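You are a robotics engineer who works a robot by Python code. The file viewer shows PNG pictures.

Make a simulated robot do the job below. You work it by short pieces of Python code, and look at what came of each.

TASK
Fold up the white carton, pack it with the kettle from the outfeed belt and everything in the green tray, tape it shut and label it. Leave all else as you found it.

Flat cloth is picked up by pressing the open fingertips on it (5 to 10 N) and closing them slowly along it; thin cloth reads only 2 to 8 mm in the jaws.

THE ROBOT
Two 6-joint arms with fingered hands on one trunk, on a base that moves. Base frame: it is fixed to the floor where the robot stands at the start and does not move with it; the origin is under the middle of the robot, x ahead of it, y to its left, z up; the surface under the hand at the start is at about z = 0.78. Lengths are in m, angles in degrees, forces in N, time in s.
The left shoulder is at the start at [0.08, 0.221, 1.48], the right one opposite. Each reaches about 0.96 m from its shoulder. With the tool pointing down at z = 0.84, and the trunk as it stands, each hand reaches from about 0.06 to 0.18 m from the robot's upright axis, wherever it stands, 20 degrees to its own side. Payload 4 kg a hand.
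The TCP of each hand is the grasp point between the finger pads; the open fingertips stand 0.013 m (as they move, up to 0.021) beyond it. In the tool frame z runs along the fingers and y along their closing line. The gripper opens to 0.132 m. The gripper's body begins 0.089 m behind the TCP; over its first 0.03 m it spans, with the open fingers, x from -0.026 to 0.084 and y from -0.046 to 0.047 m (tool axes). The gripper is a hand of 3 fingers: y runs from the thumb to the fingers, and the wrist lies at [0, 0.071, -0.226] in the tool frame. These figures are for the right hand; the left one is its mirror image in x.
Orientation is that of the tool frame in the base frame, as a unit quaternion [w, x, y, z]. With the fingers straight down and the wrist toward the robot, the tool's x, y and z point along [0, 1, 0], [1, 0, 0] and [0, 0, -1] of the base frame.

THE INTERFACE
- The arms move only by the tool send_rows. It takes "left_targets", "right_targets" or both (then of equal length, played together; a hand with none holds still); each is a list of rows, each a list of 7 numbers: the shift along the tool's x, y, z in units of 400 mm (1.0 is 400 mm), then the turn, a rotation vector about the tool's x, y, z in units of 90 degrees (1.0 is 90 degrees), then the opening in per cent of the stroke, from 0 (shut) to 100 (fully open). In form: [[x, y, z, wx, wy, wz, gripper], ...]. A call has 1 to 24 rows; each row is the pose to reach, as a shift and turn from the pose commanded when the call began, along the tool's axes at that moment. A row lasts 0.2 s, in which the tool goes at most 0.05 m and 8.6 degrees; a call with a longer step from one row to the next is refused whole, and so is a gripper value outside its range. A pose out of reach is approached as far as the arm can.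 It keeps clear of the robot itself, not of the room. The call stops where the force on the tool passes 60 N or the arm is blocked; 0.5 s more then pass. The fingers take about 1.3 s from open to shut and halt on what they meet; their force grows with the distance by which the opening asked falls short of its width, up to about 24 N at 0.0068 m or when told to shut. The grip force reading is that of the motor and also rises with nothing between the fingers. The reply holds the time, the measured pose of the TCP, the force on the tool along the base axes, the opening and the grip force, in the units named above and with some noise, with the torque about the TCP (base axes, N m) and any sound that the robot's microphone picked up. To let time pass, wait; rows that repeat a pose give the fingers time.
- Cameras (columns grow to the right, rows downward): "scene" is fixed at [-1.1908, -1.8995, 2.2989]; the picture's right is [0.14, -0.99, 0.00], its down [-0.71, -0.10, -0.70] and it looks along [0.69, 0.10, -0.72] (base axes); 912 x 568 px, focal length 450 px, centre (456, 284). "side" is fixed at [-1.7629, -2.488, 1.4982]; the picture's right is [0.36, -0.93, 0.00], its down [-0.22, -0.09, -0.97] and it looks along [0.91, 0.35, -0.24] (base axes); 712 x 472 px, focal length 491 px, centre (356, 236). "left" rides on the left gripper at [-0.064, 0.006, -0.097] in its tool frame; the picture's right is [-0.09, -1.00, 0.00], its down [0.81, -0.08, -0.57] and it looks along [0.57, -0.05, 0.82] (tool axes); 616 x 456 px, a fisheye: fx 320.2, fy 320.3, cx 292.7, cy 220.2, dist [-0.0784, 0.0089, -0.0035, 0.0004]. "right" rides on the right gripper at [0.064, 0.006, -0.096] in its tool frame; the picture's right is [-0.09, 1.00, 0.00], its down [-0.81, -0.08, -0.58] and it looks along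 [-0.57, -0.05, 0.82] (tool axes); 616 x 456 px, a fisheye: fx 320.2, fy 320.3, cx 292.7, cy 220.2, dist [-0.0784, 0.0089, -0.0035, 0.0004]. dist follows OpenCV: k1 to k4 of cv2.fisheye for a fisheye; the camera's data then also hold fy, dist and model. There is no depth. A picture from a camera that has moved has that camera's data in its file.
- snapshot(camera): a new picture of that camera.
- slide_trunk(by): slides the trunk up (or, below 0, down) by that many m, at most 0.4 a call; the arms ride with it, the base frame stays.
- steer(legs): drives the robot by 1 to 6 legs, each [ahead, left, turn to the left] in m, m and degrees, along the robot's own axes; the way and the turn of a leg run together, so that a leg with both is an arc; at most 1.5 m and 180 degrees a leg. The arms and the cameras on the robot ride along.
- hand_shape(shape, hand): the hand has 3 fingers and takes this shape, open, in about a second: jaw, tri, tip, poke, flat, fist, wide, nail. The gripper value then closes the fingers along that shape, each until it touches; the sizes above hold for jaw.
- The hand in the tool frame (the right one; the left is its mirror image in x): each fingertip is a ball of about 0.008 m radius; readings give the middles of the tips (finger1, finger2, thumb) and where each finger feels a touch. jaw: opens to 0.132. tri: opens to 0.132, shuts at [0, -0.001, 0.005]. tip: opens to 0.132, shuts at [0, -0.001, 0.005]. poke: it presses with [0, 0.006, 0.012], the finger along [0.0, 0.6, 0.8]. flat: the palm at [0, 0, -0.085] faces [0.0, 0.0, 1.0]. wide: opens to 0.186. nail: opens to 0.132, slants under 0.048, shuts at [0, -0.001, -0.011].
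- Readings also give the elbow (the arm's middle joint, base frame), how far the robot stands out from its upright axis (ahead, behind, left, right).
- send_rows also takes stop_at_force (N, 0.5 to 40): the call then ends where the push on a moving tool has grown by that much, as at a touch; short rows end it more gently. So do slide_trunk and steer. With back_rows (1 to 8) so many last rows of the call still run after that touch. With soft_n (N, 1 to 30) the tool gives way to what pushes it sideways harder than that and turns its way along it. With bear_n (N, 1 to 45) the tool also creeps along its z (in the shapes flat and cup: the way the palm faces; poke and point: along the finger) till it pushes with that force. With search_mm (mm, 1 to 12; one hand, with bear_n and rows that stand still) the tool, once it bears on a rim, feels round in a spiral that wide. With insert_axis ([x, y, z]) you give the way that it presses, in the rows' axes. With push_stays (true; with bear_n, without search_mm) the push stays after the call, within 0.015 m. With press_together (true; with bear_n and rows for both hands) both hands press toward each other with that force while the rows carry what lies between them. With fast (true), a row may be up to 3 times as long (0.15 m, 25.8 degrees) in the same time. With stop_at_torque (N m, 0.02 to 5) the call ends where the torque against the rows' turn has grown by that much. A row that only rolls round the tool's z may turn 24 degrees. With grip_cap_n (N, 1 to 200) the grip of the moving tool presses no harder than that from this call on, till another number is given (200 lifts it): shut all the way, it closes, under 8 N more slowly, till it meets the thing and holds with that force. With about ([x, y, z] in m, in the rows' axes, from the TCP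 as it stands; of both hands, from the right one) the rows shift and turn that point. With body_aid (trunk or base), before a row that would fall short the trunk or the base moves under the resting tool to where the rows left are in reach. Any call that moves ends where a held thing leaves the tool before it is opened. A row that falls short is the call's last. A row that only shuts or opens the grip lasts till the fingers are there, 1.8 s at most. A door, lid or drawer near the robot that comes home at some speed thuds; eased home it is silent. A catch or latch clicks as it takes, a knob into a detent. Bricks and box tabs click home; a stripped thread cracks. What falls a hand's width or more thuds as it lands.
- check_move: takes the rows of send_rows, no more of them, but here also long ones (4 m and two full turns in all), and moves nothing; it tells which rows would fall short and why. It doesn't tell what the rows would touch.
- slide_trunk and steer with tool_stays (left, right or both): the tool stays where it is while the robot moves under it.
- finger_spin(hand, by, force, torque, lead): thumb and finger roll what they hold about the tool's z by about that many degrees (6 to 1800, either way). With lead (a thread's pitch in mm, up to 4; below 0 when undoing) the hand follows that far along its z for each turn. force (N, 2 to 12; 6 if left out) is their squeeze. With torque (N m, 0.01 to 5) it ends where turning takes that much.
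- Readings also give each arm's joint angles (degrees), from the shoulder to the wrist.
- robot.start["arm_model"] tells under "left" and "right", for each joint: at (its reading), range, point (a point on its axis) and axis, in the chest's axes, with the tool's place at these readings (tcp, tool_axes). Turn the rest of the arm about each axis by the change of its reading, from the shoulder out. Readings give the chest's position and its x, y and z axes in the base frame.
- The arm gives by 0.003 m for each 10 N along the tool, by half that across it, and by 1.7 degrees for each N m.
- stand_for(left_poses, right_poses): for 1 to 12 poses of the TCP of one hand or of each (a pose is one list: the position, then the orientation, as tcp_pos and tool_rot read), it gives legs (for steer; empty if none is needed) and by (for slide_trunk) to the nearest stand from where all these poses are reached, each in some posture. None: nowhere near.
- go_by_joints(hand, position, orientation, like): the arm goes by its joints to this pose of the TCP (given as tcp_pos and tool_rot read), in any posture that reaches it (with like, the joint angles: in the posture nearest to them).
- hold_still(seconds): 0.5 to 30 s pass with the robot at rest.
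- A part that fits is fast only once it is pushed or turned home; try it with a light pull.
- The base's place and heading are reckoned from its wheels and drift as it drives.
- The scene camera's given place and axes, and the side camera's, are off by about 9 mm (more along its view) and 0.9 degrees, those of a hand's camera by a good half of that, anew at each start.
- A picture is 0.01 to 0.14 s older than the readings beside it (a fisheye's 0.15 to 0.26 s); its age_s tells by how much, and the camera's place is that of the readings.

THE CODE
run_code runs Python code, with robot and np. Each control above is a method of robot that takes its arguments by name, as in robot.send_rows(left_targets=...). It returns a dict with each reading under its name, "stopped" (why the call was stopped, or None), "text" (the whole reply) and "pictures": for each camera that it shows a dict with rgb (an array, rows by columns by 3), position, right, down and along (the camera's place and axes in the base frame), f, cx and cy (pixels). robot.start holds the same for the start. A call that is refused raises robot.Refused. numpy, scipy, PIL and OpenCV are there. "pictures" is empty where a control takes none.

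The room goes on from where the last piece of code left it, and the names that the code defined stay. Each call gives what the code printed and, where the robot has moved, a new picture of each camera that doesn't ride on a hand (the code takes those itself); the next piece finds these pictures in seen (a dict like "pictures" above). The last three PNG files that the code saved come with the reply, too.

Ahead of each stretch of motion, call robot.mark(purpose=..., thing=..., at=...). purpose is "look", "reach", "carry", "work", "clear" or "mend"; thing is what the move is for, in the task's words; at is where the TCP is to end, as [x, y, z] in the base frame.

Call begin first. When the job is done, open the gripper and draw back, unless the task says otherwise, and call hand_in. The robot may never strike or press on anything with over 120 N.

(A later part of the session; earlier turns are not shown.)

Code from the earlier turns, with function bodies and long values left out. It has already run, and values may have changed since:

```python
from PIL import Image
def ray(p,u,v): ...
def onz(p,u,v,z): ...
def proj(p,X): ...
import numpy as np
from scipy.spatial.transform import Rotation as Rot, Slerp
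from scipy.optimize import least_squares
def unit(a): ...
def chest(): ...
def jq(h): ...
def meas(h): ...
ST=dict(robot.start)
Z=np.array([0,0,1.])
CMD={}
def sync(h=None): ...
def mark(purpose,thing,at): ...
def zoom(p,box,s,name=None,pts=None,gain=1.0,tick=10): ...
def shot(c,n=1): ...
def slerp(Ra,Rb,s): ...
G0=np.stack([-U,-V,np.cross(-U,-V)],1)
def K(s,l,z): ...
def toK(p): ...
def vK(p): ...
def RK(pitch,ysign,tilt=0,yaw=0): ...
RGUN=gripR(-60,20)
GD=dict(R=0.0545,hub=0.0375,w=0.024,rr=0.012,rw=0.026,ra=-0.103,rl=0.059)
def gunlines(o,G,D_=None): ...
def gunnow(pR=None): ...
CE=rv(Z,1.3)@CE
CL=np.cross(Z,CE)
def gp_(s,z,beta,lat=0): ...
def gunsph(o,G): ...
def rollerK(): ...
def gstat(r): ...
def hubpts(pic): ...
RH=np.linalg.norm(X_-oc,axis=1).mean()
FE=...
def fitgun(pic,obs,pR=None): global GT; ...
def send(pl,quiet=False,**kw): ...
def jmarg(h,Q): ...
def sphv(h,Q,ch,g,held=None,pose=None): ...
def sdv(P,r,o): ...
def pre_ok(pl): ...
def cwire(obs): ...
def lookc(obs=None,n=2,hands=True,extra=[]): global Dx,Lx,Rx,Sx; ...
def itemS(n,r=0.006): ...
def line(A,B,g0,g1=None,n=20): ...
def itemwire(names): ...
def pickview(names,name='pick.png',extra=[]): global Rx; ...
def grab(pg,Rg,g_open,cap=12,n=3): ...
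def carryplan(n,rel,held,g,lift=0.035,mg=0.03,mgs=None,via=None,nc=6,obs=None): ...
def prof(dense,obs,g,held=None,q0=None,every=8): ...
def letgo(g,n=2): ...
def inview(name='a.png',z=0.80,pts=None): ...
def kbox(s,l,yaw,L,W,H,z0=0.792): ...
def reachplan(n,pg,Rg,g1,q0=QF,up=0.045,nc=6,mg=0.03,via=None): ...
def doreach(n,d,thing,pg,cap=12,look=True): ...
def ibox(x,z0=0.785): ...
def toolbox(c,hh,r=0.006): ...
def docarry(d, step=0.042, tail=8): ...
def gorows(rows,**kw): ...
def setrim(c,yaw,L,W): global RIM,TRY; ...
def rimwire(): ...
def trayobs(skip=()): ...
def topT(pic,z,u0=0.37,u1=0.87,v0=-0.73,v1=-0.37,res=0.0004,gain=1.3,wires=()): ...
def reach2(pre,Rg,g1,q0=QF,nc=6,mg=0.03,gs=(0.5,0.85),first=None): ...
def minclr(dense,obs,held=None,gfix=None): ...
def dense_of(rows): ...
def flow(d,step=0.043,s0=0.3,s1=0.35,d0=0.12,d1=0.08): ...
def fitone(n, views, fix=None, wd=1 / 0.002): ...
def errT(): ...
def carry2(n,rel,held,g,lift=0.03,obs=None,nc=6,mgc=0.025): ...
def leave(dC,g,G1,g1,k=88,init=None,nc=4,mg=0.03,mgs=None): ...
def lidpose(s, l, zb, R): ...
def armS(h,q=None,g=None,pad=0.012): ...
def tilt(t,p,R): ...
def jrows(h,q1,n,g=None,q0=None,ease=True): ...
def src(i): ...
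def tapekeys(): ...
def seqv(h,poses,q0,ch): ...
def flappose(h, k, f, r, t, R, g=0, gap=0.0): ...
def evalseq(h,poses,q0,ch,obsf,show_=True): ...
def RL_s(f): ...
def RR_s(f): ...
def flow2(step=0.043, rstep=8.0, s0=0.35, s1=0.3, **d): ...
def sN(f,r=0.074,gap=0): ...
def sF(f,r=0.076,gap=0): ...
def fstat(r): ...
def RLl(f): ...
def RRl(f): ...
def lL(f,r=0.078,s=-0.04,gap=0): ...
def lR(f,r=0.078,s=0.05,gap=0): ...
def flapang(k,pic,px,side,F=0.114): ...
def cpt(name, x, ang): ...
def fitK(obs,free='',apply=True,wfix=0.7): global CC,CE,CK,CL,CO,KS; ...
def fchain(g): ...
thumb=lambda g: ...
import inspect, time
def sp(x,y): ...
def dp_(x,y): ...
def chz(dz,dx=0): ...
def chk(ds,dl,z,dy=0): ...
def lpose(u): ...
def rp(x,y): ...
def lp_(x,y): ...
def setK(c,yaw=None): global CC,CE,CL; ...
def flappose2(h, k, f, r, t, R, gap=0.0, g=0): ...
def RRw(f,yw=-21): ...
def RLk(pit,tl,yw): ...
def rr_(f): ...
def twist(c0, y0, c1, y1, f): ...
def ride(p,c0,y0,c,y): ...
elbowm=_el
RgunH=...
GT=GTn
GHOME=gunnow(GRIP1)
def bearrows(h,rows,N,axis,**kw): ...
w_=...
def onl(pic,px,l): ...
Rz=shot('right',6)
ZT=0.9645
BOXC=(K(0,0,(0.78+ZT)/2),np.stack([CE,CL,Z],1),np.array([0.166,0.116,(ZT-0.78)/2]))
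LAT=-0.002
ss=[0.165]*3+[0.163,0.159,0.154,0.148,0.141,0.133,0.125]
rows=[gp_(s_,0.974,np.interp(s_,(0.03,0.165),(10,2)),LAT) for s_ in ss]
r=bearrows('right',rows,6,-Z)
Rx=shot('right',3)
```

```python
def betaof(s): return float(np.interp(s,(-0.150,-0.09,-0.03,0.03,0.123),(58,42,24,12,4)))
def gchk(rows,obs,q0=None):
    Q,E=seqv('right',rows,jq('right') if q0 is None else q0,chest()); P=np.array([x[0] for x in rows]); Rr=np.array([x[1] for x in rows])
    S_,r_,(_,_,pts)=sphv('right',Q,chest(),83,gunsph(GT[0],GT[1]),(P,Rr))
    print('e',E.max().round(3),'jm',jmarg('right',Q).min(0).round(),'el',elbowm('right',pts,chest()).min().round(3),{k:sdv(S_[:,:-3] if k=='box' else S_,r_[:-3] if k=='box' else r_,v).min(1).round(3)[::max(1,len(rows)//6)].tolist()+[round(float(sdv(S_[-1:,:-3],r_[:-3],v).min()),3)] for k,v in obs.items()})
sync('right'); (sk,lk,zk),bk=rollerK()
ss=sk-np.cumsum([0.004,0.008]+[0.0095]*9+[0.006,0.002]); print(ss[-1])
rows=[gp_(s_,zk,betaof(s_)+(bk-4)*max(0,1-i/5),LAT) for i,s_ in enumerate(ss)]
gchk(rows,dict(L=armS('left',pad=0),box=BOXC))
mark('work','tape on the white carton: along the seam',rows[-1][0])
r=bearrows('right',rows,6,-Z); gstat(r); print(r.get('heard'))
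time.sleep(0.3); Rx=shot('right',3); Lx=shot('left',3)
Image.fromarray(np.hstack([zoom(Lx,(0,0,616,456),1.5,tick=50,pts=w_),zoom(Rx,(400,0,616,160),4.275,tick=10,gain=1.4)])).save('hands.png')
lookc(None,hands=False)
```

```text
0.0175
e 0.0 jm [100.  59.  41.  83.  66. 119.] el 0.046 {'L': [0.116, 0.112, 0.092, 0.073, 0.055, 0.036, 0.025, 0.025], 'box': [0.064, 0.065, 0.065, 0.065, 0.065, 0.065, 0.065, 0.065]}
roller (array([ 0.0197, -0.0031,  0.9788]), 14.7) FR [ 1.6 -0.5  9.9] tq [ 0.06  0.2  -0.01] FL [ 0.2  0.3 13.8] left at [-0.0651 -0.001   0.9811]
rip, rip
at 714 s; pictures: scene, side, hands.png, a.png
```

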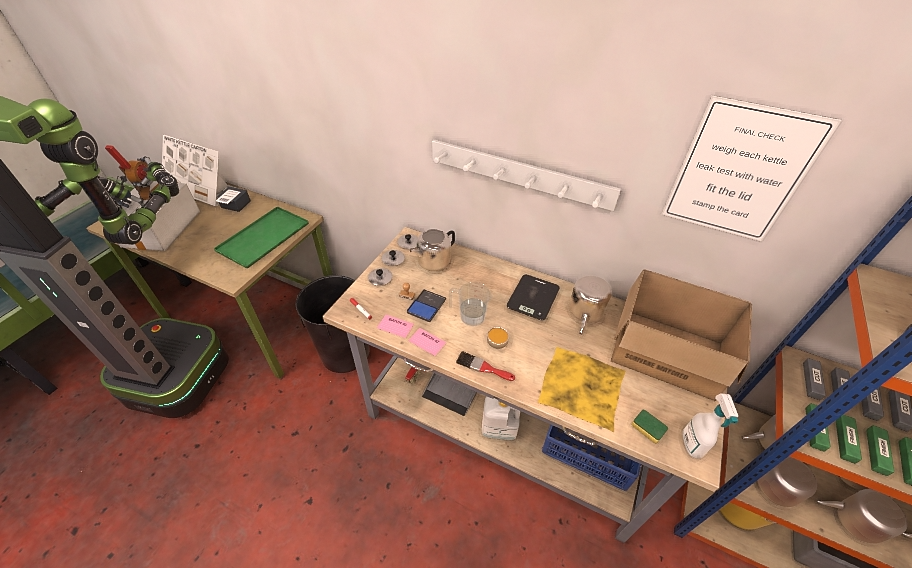

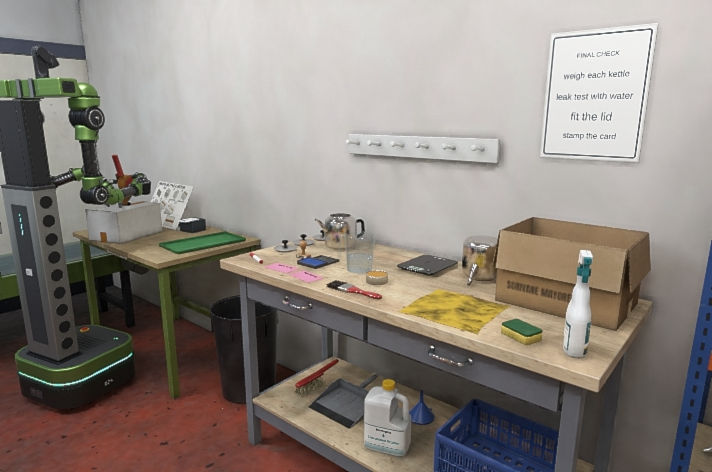

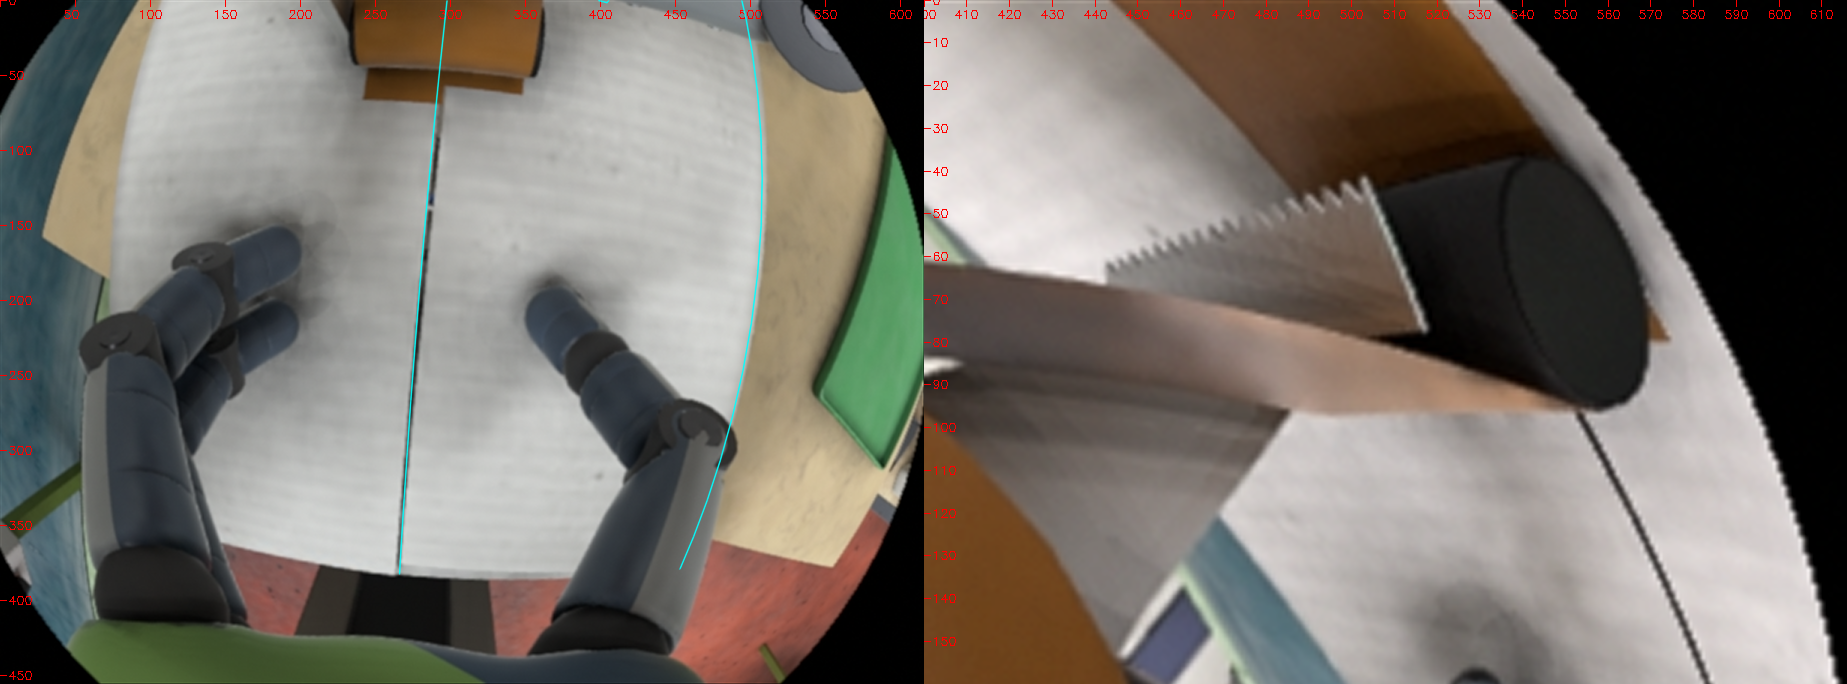

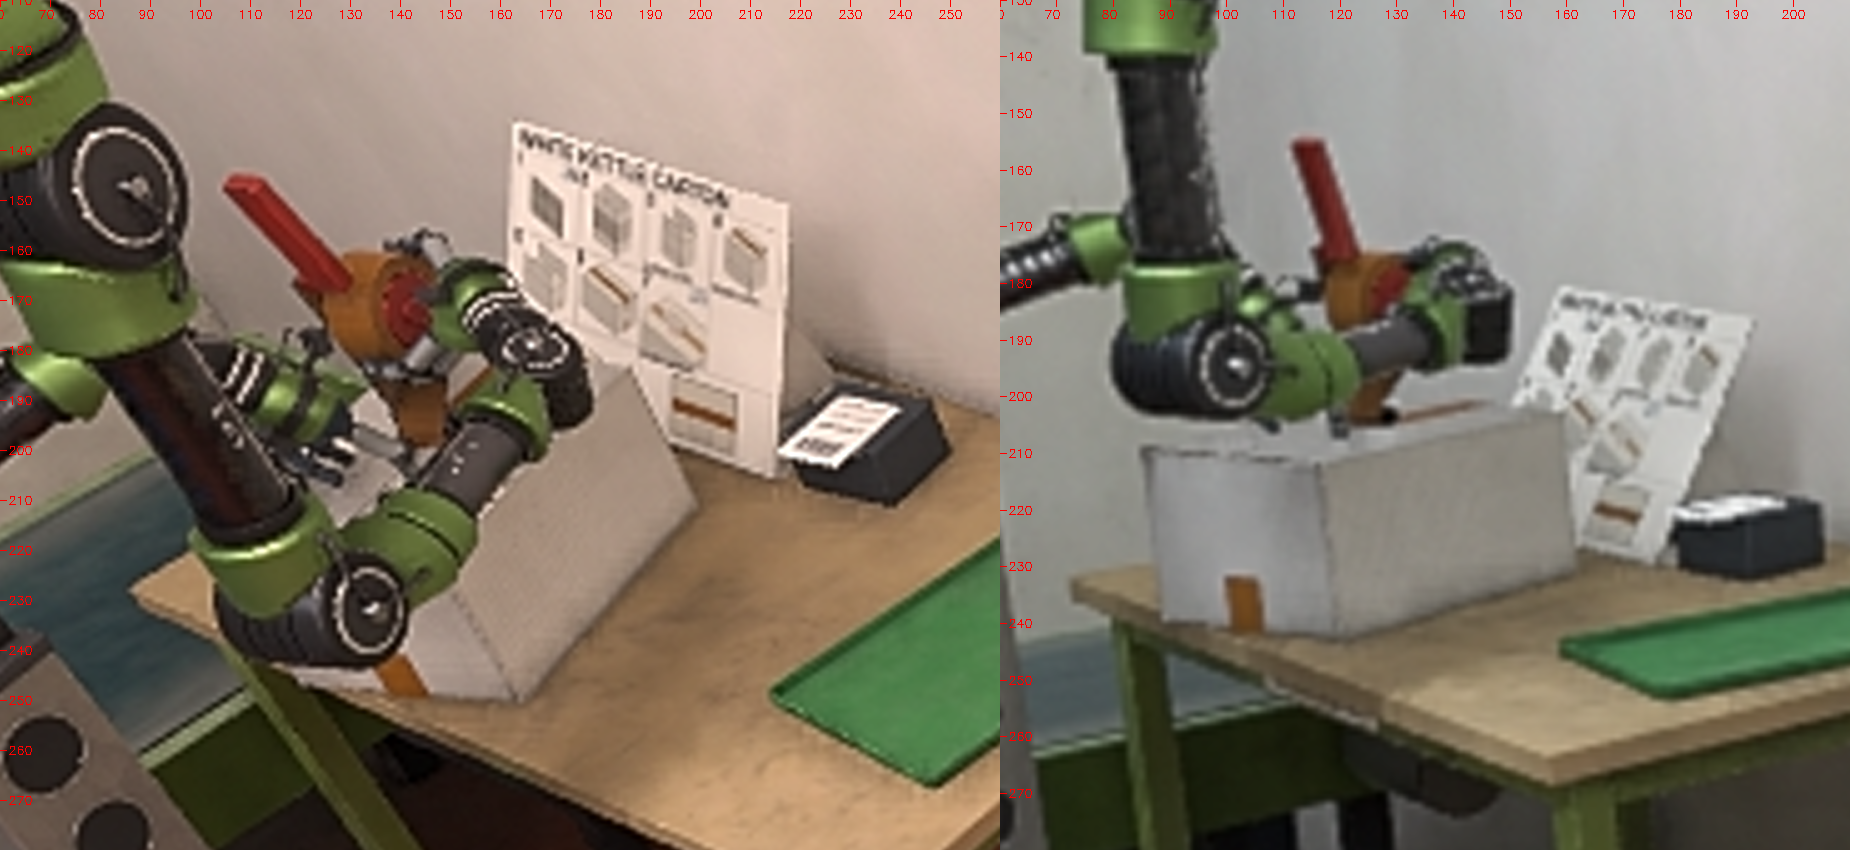

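```python
sync('left'); sync('right'); pL,RL_=CMD['left']; ch=chest(); print(toK(pL).round(4))
RLs=RK(70,1,30,-4); side=K(-0.032,0.090,ZT+0.017)
kL=[(-0.067,0.002,0.992,46,0.0),(-0.068,0.016,1.001,36,0.12),(-0.064,0.037,1.006,20,0.32),(-0.055,0.060,1.005,4,0.56),(-0.044,0.078,0.999,0,0.8),(-0.035,0.088,0.990,0,0.96),(-0.032,0.090,ZT+0.017,0,1)]
rowsL=[(K(s,l,z),slerp(RL_,RLs,f),g) for s,l,z,g,f in kL]
GS_=gunsph(*gunnow())
QL_,SL_,rL_=evalseq('left',rowsL,jq('left'),ch,lambda i:dict(box=BOXC,R=armS('right',pad=0),gun=GS_))
(sk,lk,zk),bk=rollerK()
rest=[gp_(s_,zk,betaof(s_),LAT) for s_ in np.linspace(sk,-0.15,12)]+[gp_(-0.178,ZT,62,LAT),gp_(-0.178,ZT-0.06,62,LAT),gp_(-0.18,ZT-0.06,35,LAT),gp_(-0.205,ZT-0.05,33,LAT)]
gchk(rest,dict(L=(SL_[-1],rL_),box=BOXC)); print(pre_ok({'left':rowsL}),pre_ok({'right':rest}))
```

```text
[-0.0651 -0.001   0.9811]
   [-0.067  0.002  0.992] [-34. -20. 131.  17. -71. 120.] e0.000 jm12 el0.098 {'box': (0.012, 7)}
   [-0.068  0.016  1.001] [-28. -23. 134.  24. -71. 114.] e0.000 jm9 el0.097 {'box': (0.019, 7)}
   [-0.064  0.037  1.006] [-16. -25. 134.  38. -73. 104.] e0.000 jm8 el0.080 {}
   [-0.055  0.06   1.005] [ -2. -25. 132.  53. -80.  93.] e0.000 jm10 el0.049 {}
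   [-0.044  0.078  0.999] [  9. -23. 127.  65. -87.  86.] e0.000 jm16 el0.026 {'box': (0.015, 7)}
   [-0.035  0.088  0.99 ] [ 15. -21. 121.  71. -91.  82.] e0.000 jm21 el0.019 {'box': (0.006, 7)}
   [-0.032  0.09   0.982] [ 16. -20. 119.  72. -92.  80.] e0.000 jm23 el0.018 {'box': (-0.003, 7)}
e 0.0 jm [95. 24. 31. 90. 20. 39.] el 0.046 {'L': [0.063, 0.049, 0.046, 0.051, 0.072, 0.094, 0.119, 0.1, 0.118], 'box': [0.065, 0.064, 0.062, 0.058, 0.054, 0.049, 0.06, 0.008, 0.026]}
CHECK: right hand would fall short: row 9, 10, 11, 12, 13, 14, 15, 16 (row 9: the arm would meet the other arm; short by 0.019 m and 3.0 degrees; another posture of the arm reaches the last pose; with body_aid the robot looks for a place from which the rows are in reach)
True False
at 714 s; pictures: scene, side
```

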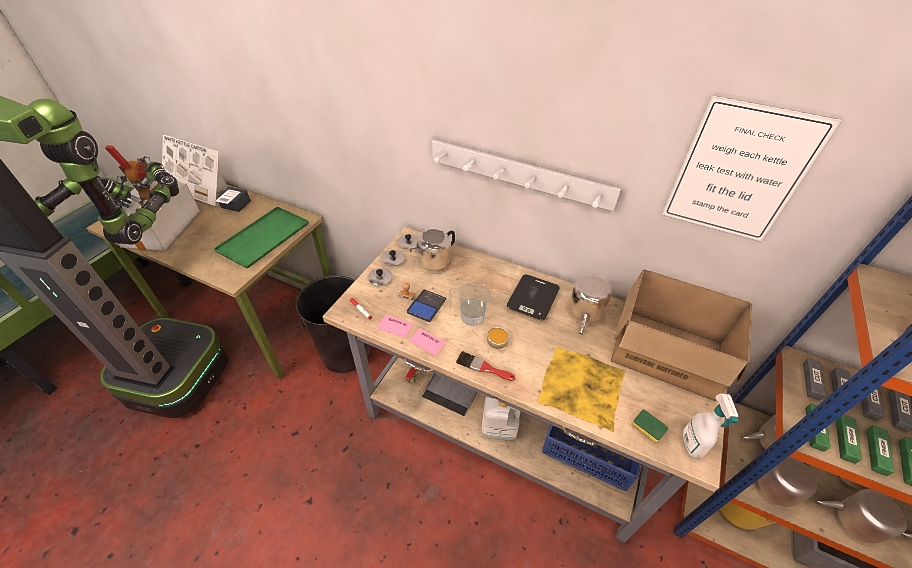

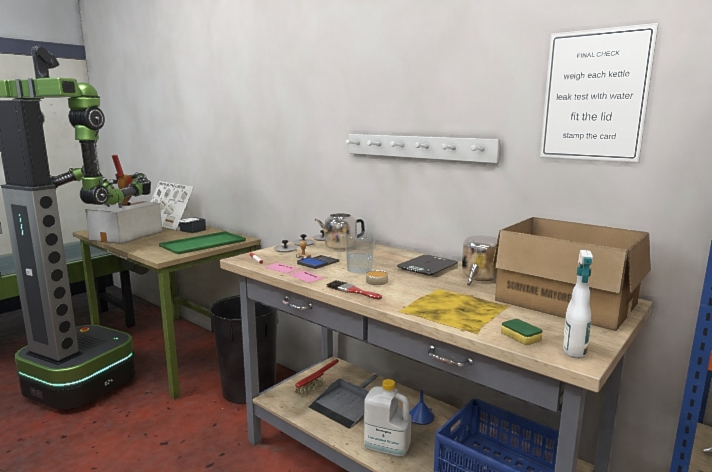

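```python
mark('work','white carton: hold it at the left edge, clear of the tape gun',side)
r=send({'left':rowsL},quiet=True); fstat(r)
r=bearrows('left',[(CMD['left'][0],CMD['left'][1],0)]*3,12,-Z,push_stays=True); gstat(r)
print(pre_ok({'right':rest}))
time.sleep(0.3); Sx=shot('scene',3); Dx=shot('side',3); Lx=shot('left',2); Rx=shot('right',2)
hp_=[gunnow(x[:2])[0]+gunnow(x[:2])[1]@np.array([0.195,0.026,0]) for x in rest[-5:]]; print([toK(p).round(3) for p in hp_])
Image.fromarray(np.hstack([zoom(Sx,(0,100,160,320),4,pts=[np.array(hp_)]),zoom(Dx,(0,80,160,300),4,pts=[np.array(hp_)])])).save('a.png')
Image.fromarray(np.hstack([zoom(Lx,(0,0,616,456),1.5,tick=50,pts=w_),zoom(Rx,(0,0,616,456),1.5,tick=50)])).save('hands.png')
```

```text
left K [-0.0332  0.0912  0.9809] F(K) [-0.8  2.7  8.4] [None, [0.0148, 0.0082, 0.0076], None]
    right K [ 0.05   -0.0017  1.0916] F(K) [ 0.9  0.2 10.1] [[0.0105, 0.0521, 0.0045], [-0.0103, 0.0529, 0.0048], [-0.0005, -0.052, 0.0027]]
roller (array([ 0.0193, -0.0025,  0.9787]), 14.6) FR [0.7 0.4 8.6] tq [0.04 0.28 0.01] FL [1.1 2.9 7.7] left at [-0.033   0.0923  0.9777]
True
[array([-0.386, -0.002,  1.165]), array([-0.427, -0.002,  1.134]), array([-0.427, -0.002,  1.074]), array([-0.325, -0.002,  1.168]), array([-0.34 , -0.002,  1.183])]
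at 717 s; pictures: scene, side, a.png, hands.png
```

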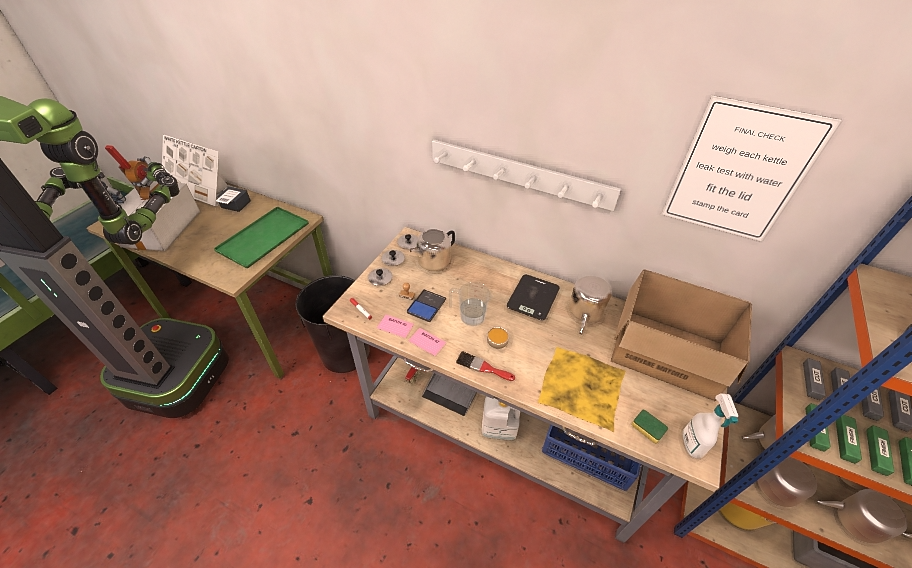

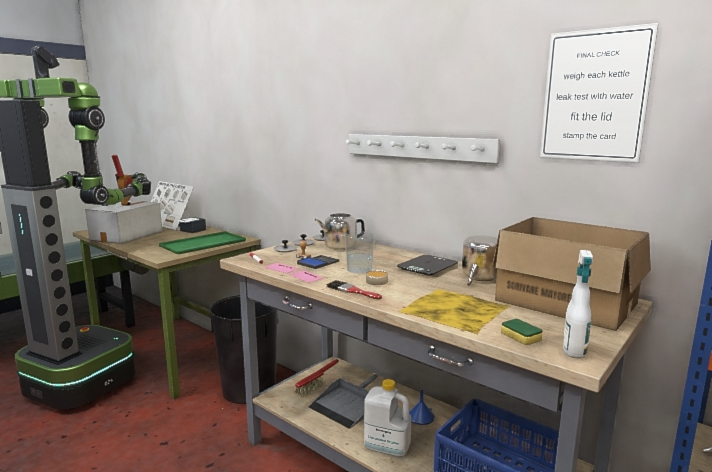

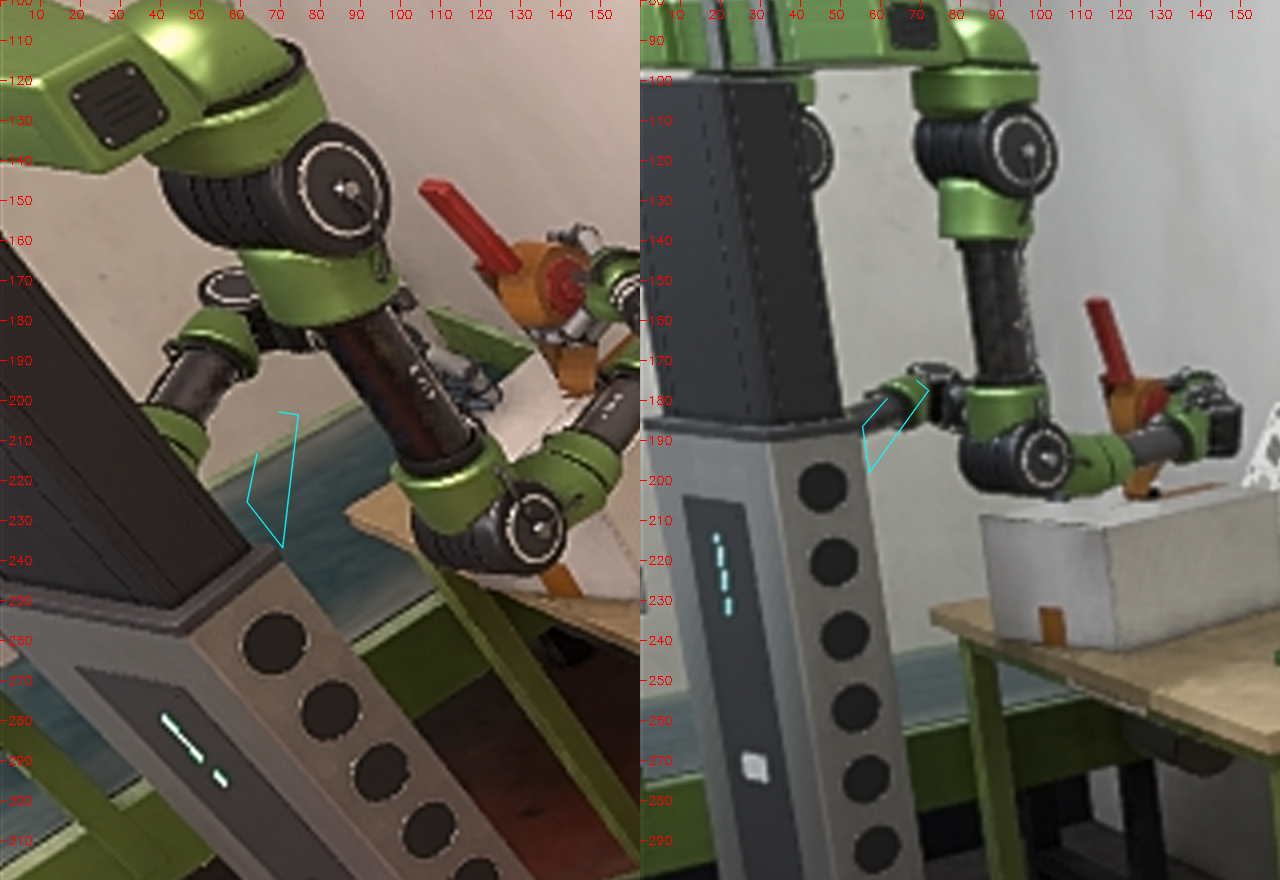

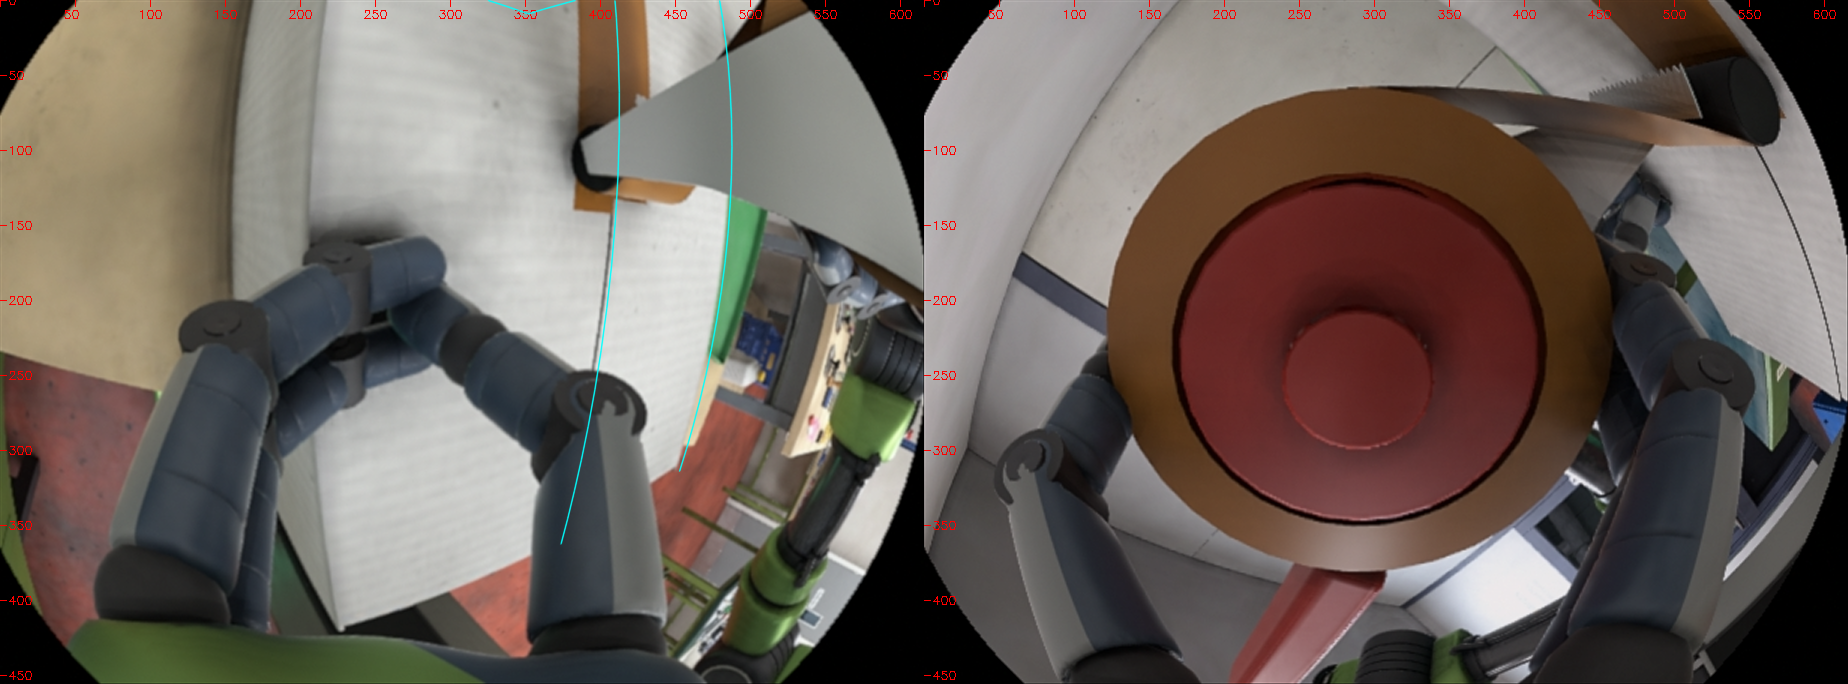

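```python
def tri2(pa,a,pb,b):
    A=[];B=[]
    for pic,px in ((pa,a),(pb,b)):
        d=unit(ray(pic,*px)); M=np.eye(3)-np.outer(d,d); A.append(M); B.append(M@np.array(pic['position']))
    return np.linalg.lstsq(np.vstack(A),np.concatenate(B),rcond=None)[0]
cf=tri2(Sx,(69.5,237),Dx,(54.5,185)); cb=tri2(Sx,(46,257),Dx,(32,187)); print('column front right',toK(cf).round(3),'back right',toK(cb).round(3),'axis',toK(np.r_[ST['robot x, y, heading'][:2],0]).round(3))
print('near-left corner',toK(onz(Lx,*lp_(338,631),ZT)).round(4),'edge',toK(onz(Lx,*lp_(525,553),ZT)).round(4),'left edge',toK(onz(Lx,*lp_(318,100),ZT)).round(4),'seam',toK(onz(Lx,*lp_(606,280),ZT)).round(4),'tape left',toK(onz(Lx,*lp_(578,30),ZT)).round(4),'tape right',toK(onz(Lx,*lp_(648,30),ZT)).round(4))
```

```text
column front right [-0.516 -0.117  1.159] back right [-0.637 -0.124  1.166] axis [-0.436  0.001  0.   ]
near-left corner [-0.1662  0.1189  0.9645] edge [-0.1617  0.0231  0.9645] left edge [0.0213 0.1148 0.9645] seam [-0.0328 -0.0002  0.9645] tape left [0.0646 0.0216 0.9645] tape right [ 0.0832 -0.027   0.9645]
at 717 s; pictures: none, as the robot has not moved
```

```python
sync('right'); (sk,lk,zk),bk=rollerK()
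st=np.array([0.003,0.007]+[0.0092]*17+[0.006,0.002]); st*=(sk+0.153)/st.sum(); ss=sk-np.cumsum(st)
rows=[gp_(s_,zk-0.001,betaof(s_)+(bk-betaof(sk))*max(0,1-i/5),-0.0015) for i,s_ in enumerate(ss)]
mark('work','tape on the white carton: along the seam',rows[-1][0])
r=bearrows('right',rows,7,-Z); gstat(r); print(r.get('heard'))
time.sleep(0.3); Rx=shot('right',3); Lx=shot('left',3)
w_=[np.array([K(0.166,0,ZT),K(-0.163,0,ZT),K(-0.163,0,0.78)]),np.array([K(-0.163,0.116,ZT),K(-0.163,-0.116,ZT)])]
Image.fromarray(np.hstack([zoom(Lx,(0,0,616,456),1.5,tick=50),zoom(Rx,(400,0,616,160),4.275,tick=10,gain=1.4,pts=w_)])).save('hands.png')
lookc(None,hands=False)
```

```text
roller (array([-0.134 , -0.0016,  0.9571]), 60.6) FR [-0.5  0.3  7.9] tq [ 0.09 -1.07  0.04] FL [ 2.8  3.4 10.4] left at [-0.0322  0.0909  0.9766]
rip, rip
at 721 s; pictures: scene, side, hands.png, a.png
```

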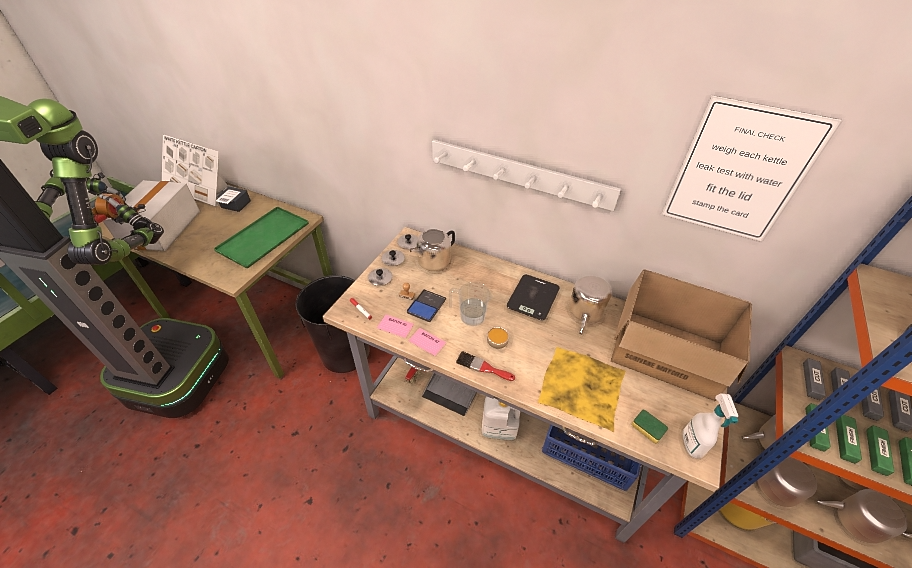

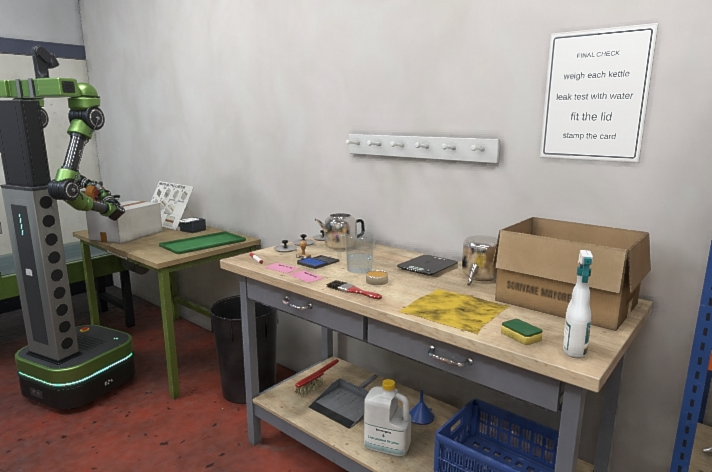

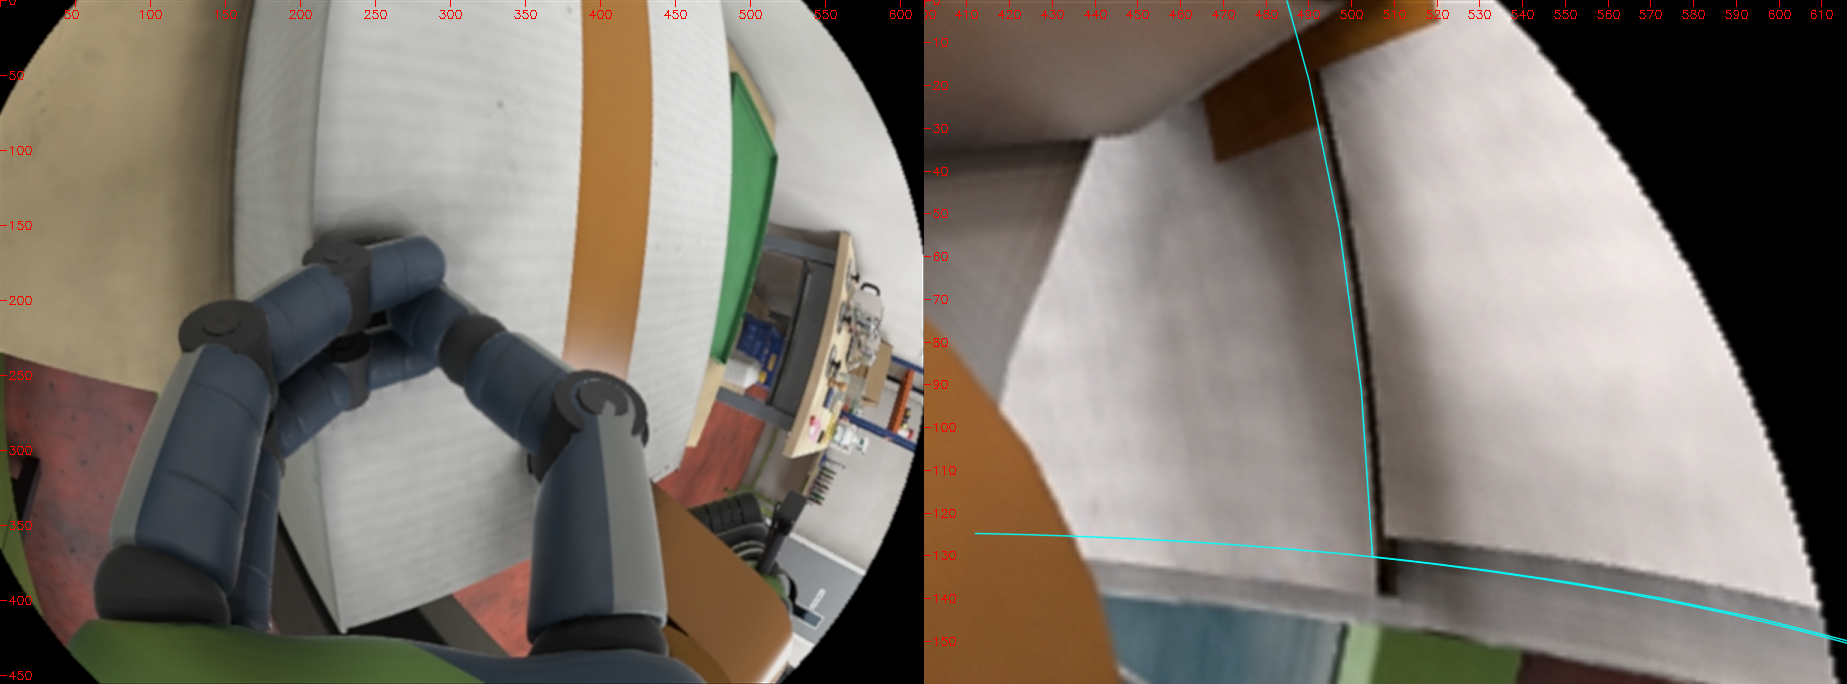

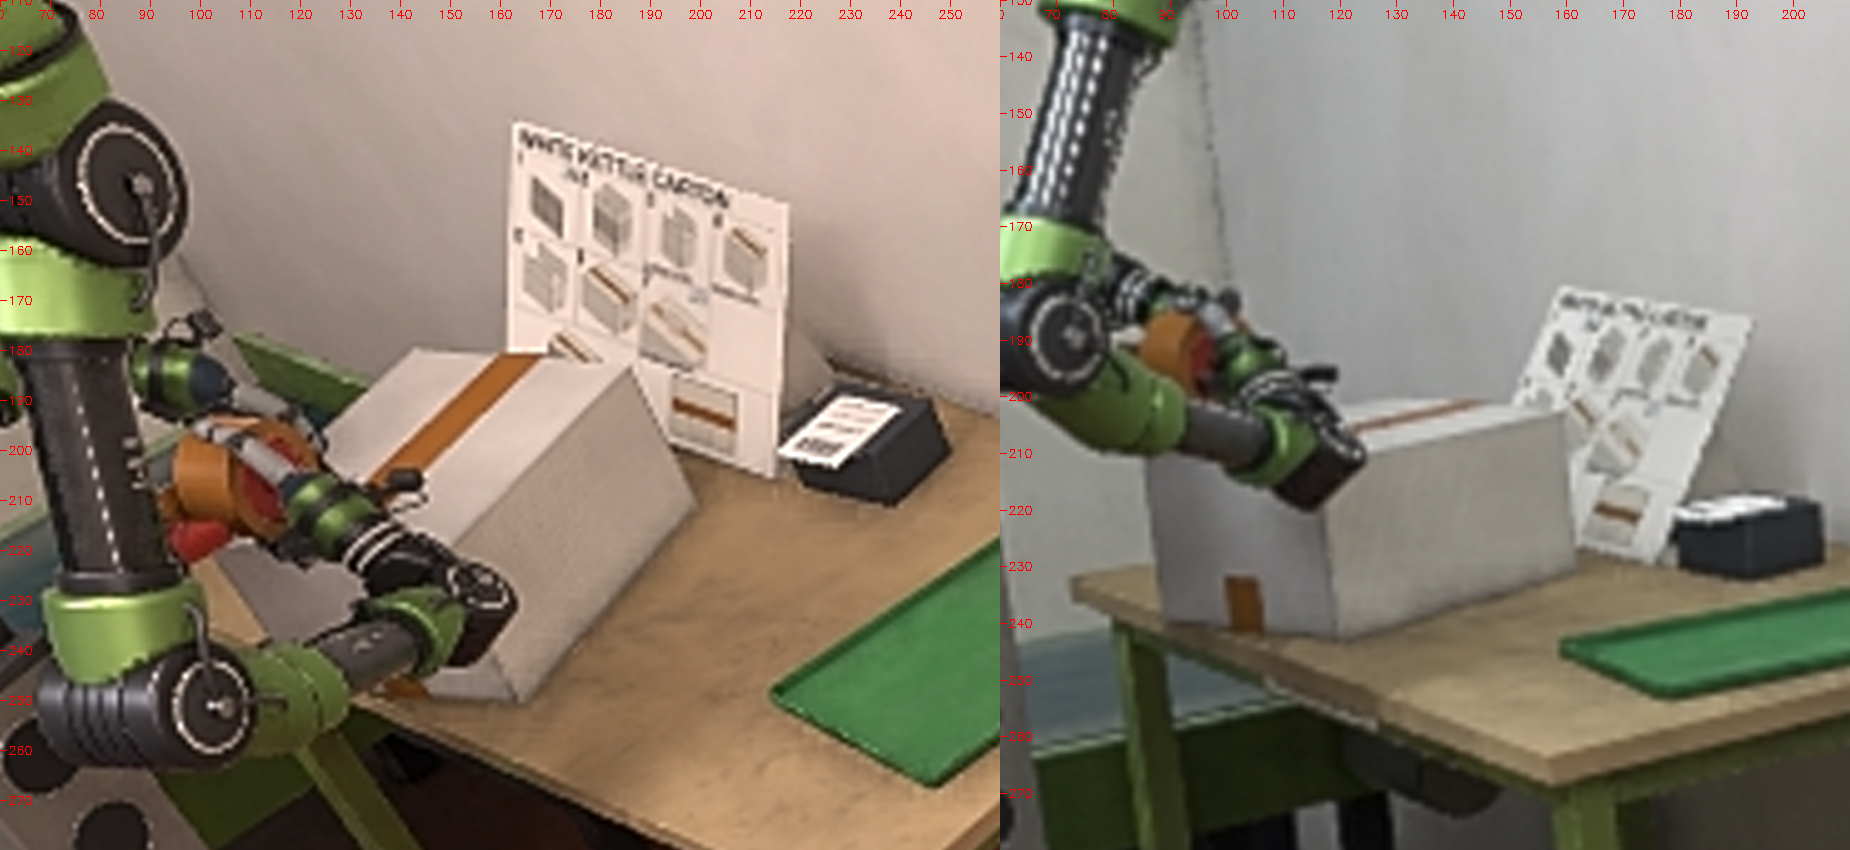

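```python
print(FE)
Rz=shot('right',5)
o_,G=gunnow()
Image.fromarray(zoom(Rz,(0,0,616,456),2.5,tick=20,gain=1.3,pts=gunlines(o_,G))).save('r.png')
print(ST['text'])
```

```text
{'rol': array([-0.104 ,  0.0588,  0.026 ]), 'tip': array([-0.0942,  0.0335,  0.0245]), 'base': array([-0.0856,  0.0436,  0.0245]), 'tip2': array([-0.0942,  0.0335, -0.0245])}
t: 721.2
left_tcp_pos: [0.4076, -0.0444, 0.9766]
left_tool_rot: [0.163, -0.02, 0.953, -0.255]
left_force: [2.8, 3.4, 10.4]
left_still pressing with: 12
left_torque: [0.09, 0.12, -0.06]
left_grip_width: 0.0
left_grip_force: 24.0
left_shape: wide
left_fingertips: [[-0.0115, 0.0012, 0.004], [0.0119, -0.0007, 0.0012], [-0.0006, -0.0014, 0.0021]]
left_touch: [-, [0.0134, 0.0223, -0.0048], -]
left_joint angles: [16.6, -21.0, 0.0, 119.0, 72.0, -91.6, 79.5]
left_elbow: [0.004, 0.053, 1.1167]
right_tcp_pos: [0.2471, -0.1376, 1.0576]
right_tool_rot: [-0.69, 0.707, -0.102, 0.119]
right_force: [-0.5, 0.3, 7.9]
right_torque: [0.1, -1.07, 0.04]
right_grip_width: 0.0981
right_grip_force: 24.2
right_shape: wide
right_fingertips: [[0.0118, 0.0551, 0.0058], [-0.0119, 0.0529, 0.007], [0.0001, -0.0611, 0.0027]]
right_touch: [[0.0109, 0.0499, 0.0063], [-0.0099, 0.0478, 0.0066], [0.0012, -0.0556, 0.0032]]
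right_joint angles: [-10.0, -35.8, 0.0, 103.9, -46.1, 87.7, -122.7]
right_elbow: [-0.124, -0.3859, 1.1554]
right joints allow a turn about the tool's z of: [360.0, -70.0]
trunk travel left (down, up): [-0.733, 0.107]
robot x, y, heading: [0.0046, -0.1401, -4.3]
stands out: [0.436, 0.29, 0.349, 0.311]
chest position: [0.002, -0.139, 1.4801]
chest axes: [[0.997, -0.0773, 0.0004], [0.0773, 0.997, -0.0003], [-0.0004, 0.0003, 1.0]]
heard: rip, rip
stops so far: 1, the hardest at 64 N
at 721 s; pictures: r.png
```

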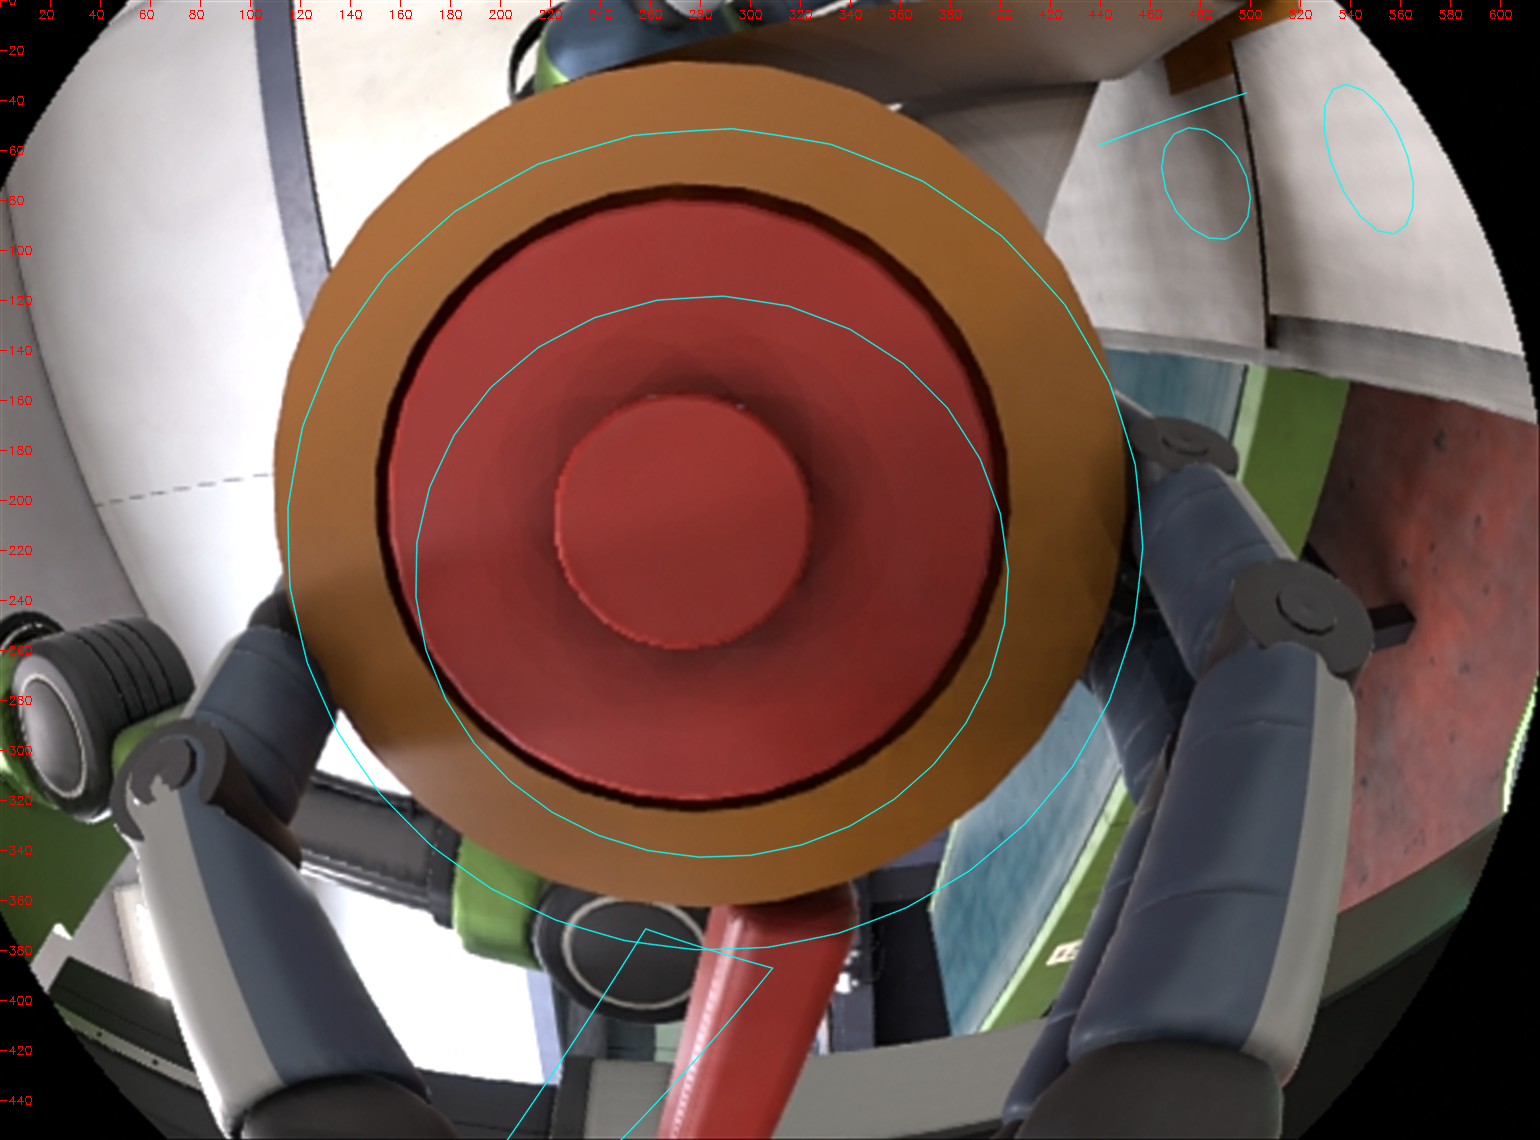

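```python
def onplane(pic,px,o,G,w):
    c=np.array(pic['position']); d=ray(pic,*px); return G.T@(c+d*((o+G[:,2]*w-c)@G[:,2])/(d@G[:,2])-o)
oH,GH=GHOME
LINES={'plate':(-0.027,[onplane(RgunH,p,oH,GH,-0.027) for p in (rp(1650,145),rp(1600,232))]),
'hl':(0.008,[onplane(RgunH,p,oH,GH,0.008) for p in (rp(1303,571),rp(1236,683))]),'hr':(0.008,[onplane(RgunH,p,oH,GH,0.008) for p in (rp(1390,587),rp(1313,683))])}
print({k:np.round(v[1],4).tolist() for k,v in LINES.items()})
def fitgun2(pic,lines,obs={},pR=None):
    global GT
    p,R=pR or meas('right'); o0,Gq=p+R@GT[0],R@GT[1]; hp,_=hubpts(pic); c=np.array(pic['position']); rays=np.array([ray(pic,x,y) for x,y in hp])
    def mk(x): return o0+x[:3],Rot.from_rotvec(x[3:]).as_matrix()@Gq
    def res(x):
        o_,G=mk(x); f=o_+G[:,2]*0.0255; X=c+rays*(((f-c)@G[:,2])/(rays@G[:,2]))[:,None]
        r_=list((np.linalg.norm(X-f,axis=1)-RH)/0.0006)
        for k_,pxs in lines.items():
            w,(a,b)=LINES[k_]; n=unit(np.cross(b-a,[0,0,1]))
            r_+=[(onplane(pic,px,o_,G,w)-a)@n/0.001 for px in pxs]
        for k_,px in obs.items(): r_+=list(proj(pic,o_+G@FE[k_])-px)
        return np.r_[r_,(G.T@x[3:])[:2]*20]
    s_=least_squares(res,np.zeros(6)); o_,G=mk(s_.x); GT=(R.T@(o_-p),R.T@G)
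    print('gun in tool',(GT[0]*1000).round(1),'vs nominal',np.degrees(Rot.from_matrix((RGUN.T@G0).T@GT[1]).as_rotvec()).round(1),'rms',np.sqrt((s_.fun**2).mean()).round(2))
GT_before=GT
fitgun2(Rz,dict(plate=[(438.8,33.6),(418,86)],hl=[(284.8,362.8),(264,455)],hr=[(342,368.8),(304.8,455)])); print(rollerK())
o_,G=gunnow(); print('centre',toK(o_).round(4),'w axis',vK(G[:,2]).round(3))
print('tape ends',toK(onz(Rz,468,37.5,ZT+0.001)).round(4),toK(onz(Rz,493,29,ZT+0.001)).round(4),toK(onz(Rz,493,16.5,ZT+0.001)).round(4),'edges R,L,wall',toK(onz(Rz,508,126,ZT+0.001)).round(4),toK(onz(Rz,505,138,ZT+0.001)).round(4),toK(onz(Rz,520,147,ZT-0.003)).round(4))
Image.fromarray(zoom(Rz,(0,0,616,456),2.5,tick=20,gain=1.3,pts=gunlines(o_,G))).save('r.png')
```

```text
{'plate': [[-0.0915, 0.061, -0.027], [-0.0538, 0.0556, -0.027]], 'hl': [[0.0714, 0.0133, 0.008], [0.1585, 0.015, 0.008]], 'hr': [[0.0665, 0.0392, 0.008], [0.1367, 0.0415, 0.008]]}
gun in tool [ 8.8 -3.6  1.7] vs nominal [-2.7  0.8 14.7] rms 0.73
(array([-0.0986, -0.0011,  0.979 ]), 75.8)
centre [-0.1851 -0.0013  1.0614] w axis [-0.009 -1.    -0.011]
tape ends [-0.1164  0.0216  0.9655] [-0.117  -0.0017  0.9655] [-0.1112 -0.004   0.9655] edges R,L,wall [-0.1611 -0.0038  0.9655] [-0.1664 -0.0012  0.9655] [-0.1694 -0.0077  0.9615]
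at 721 s; pictures: r.png
```

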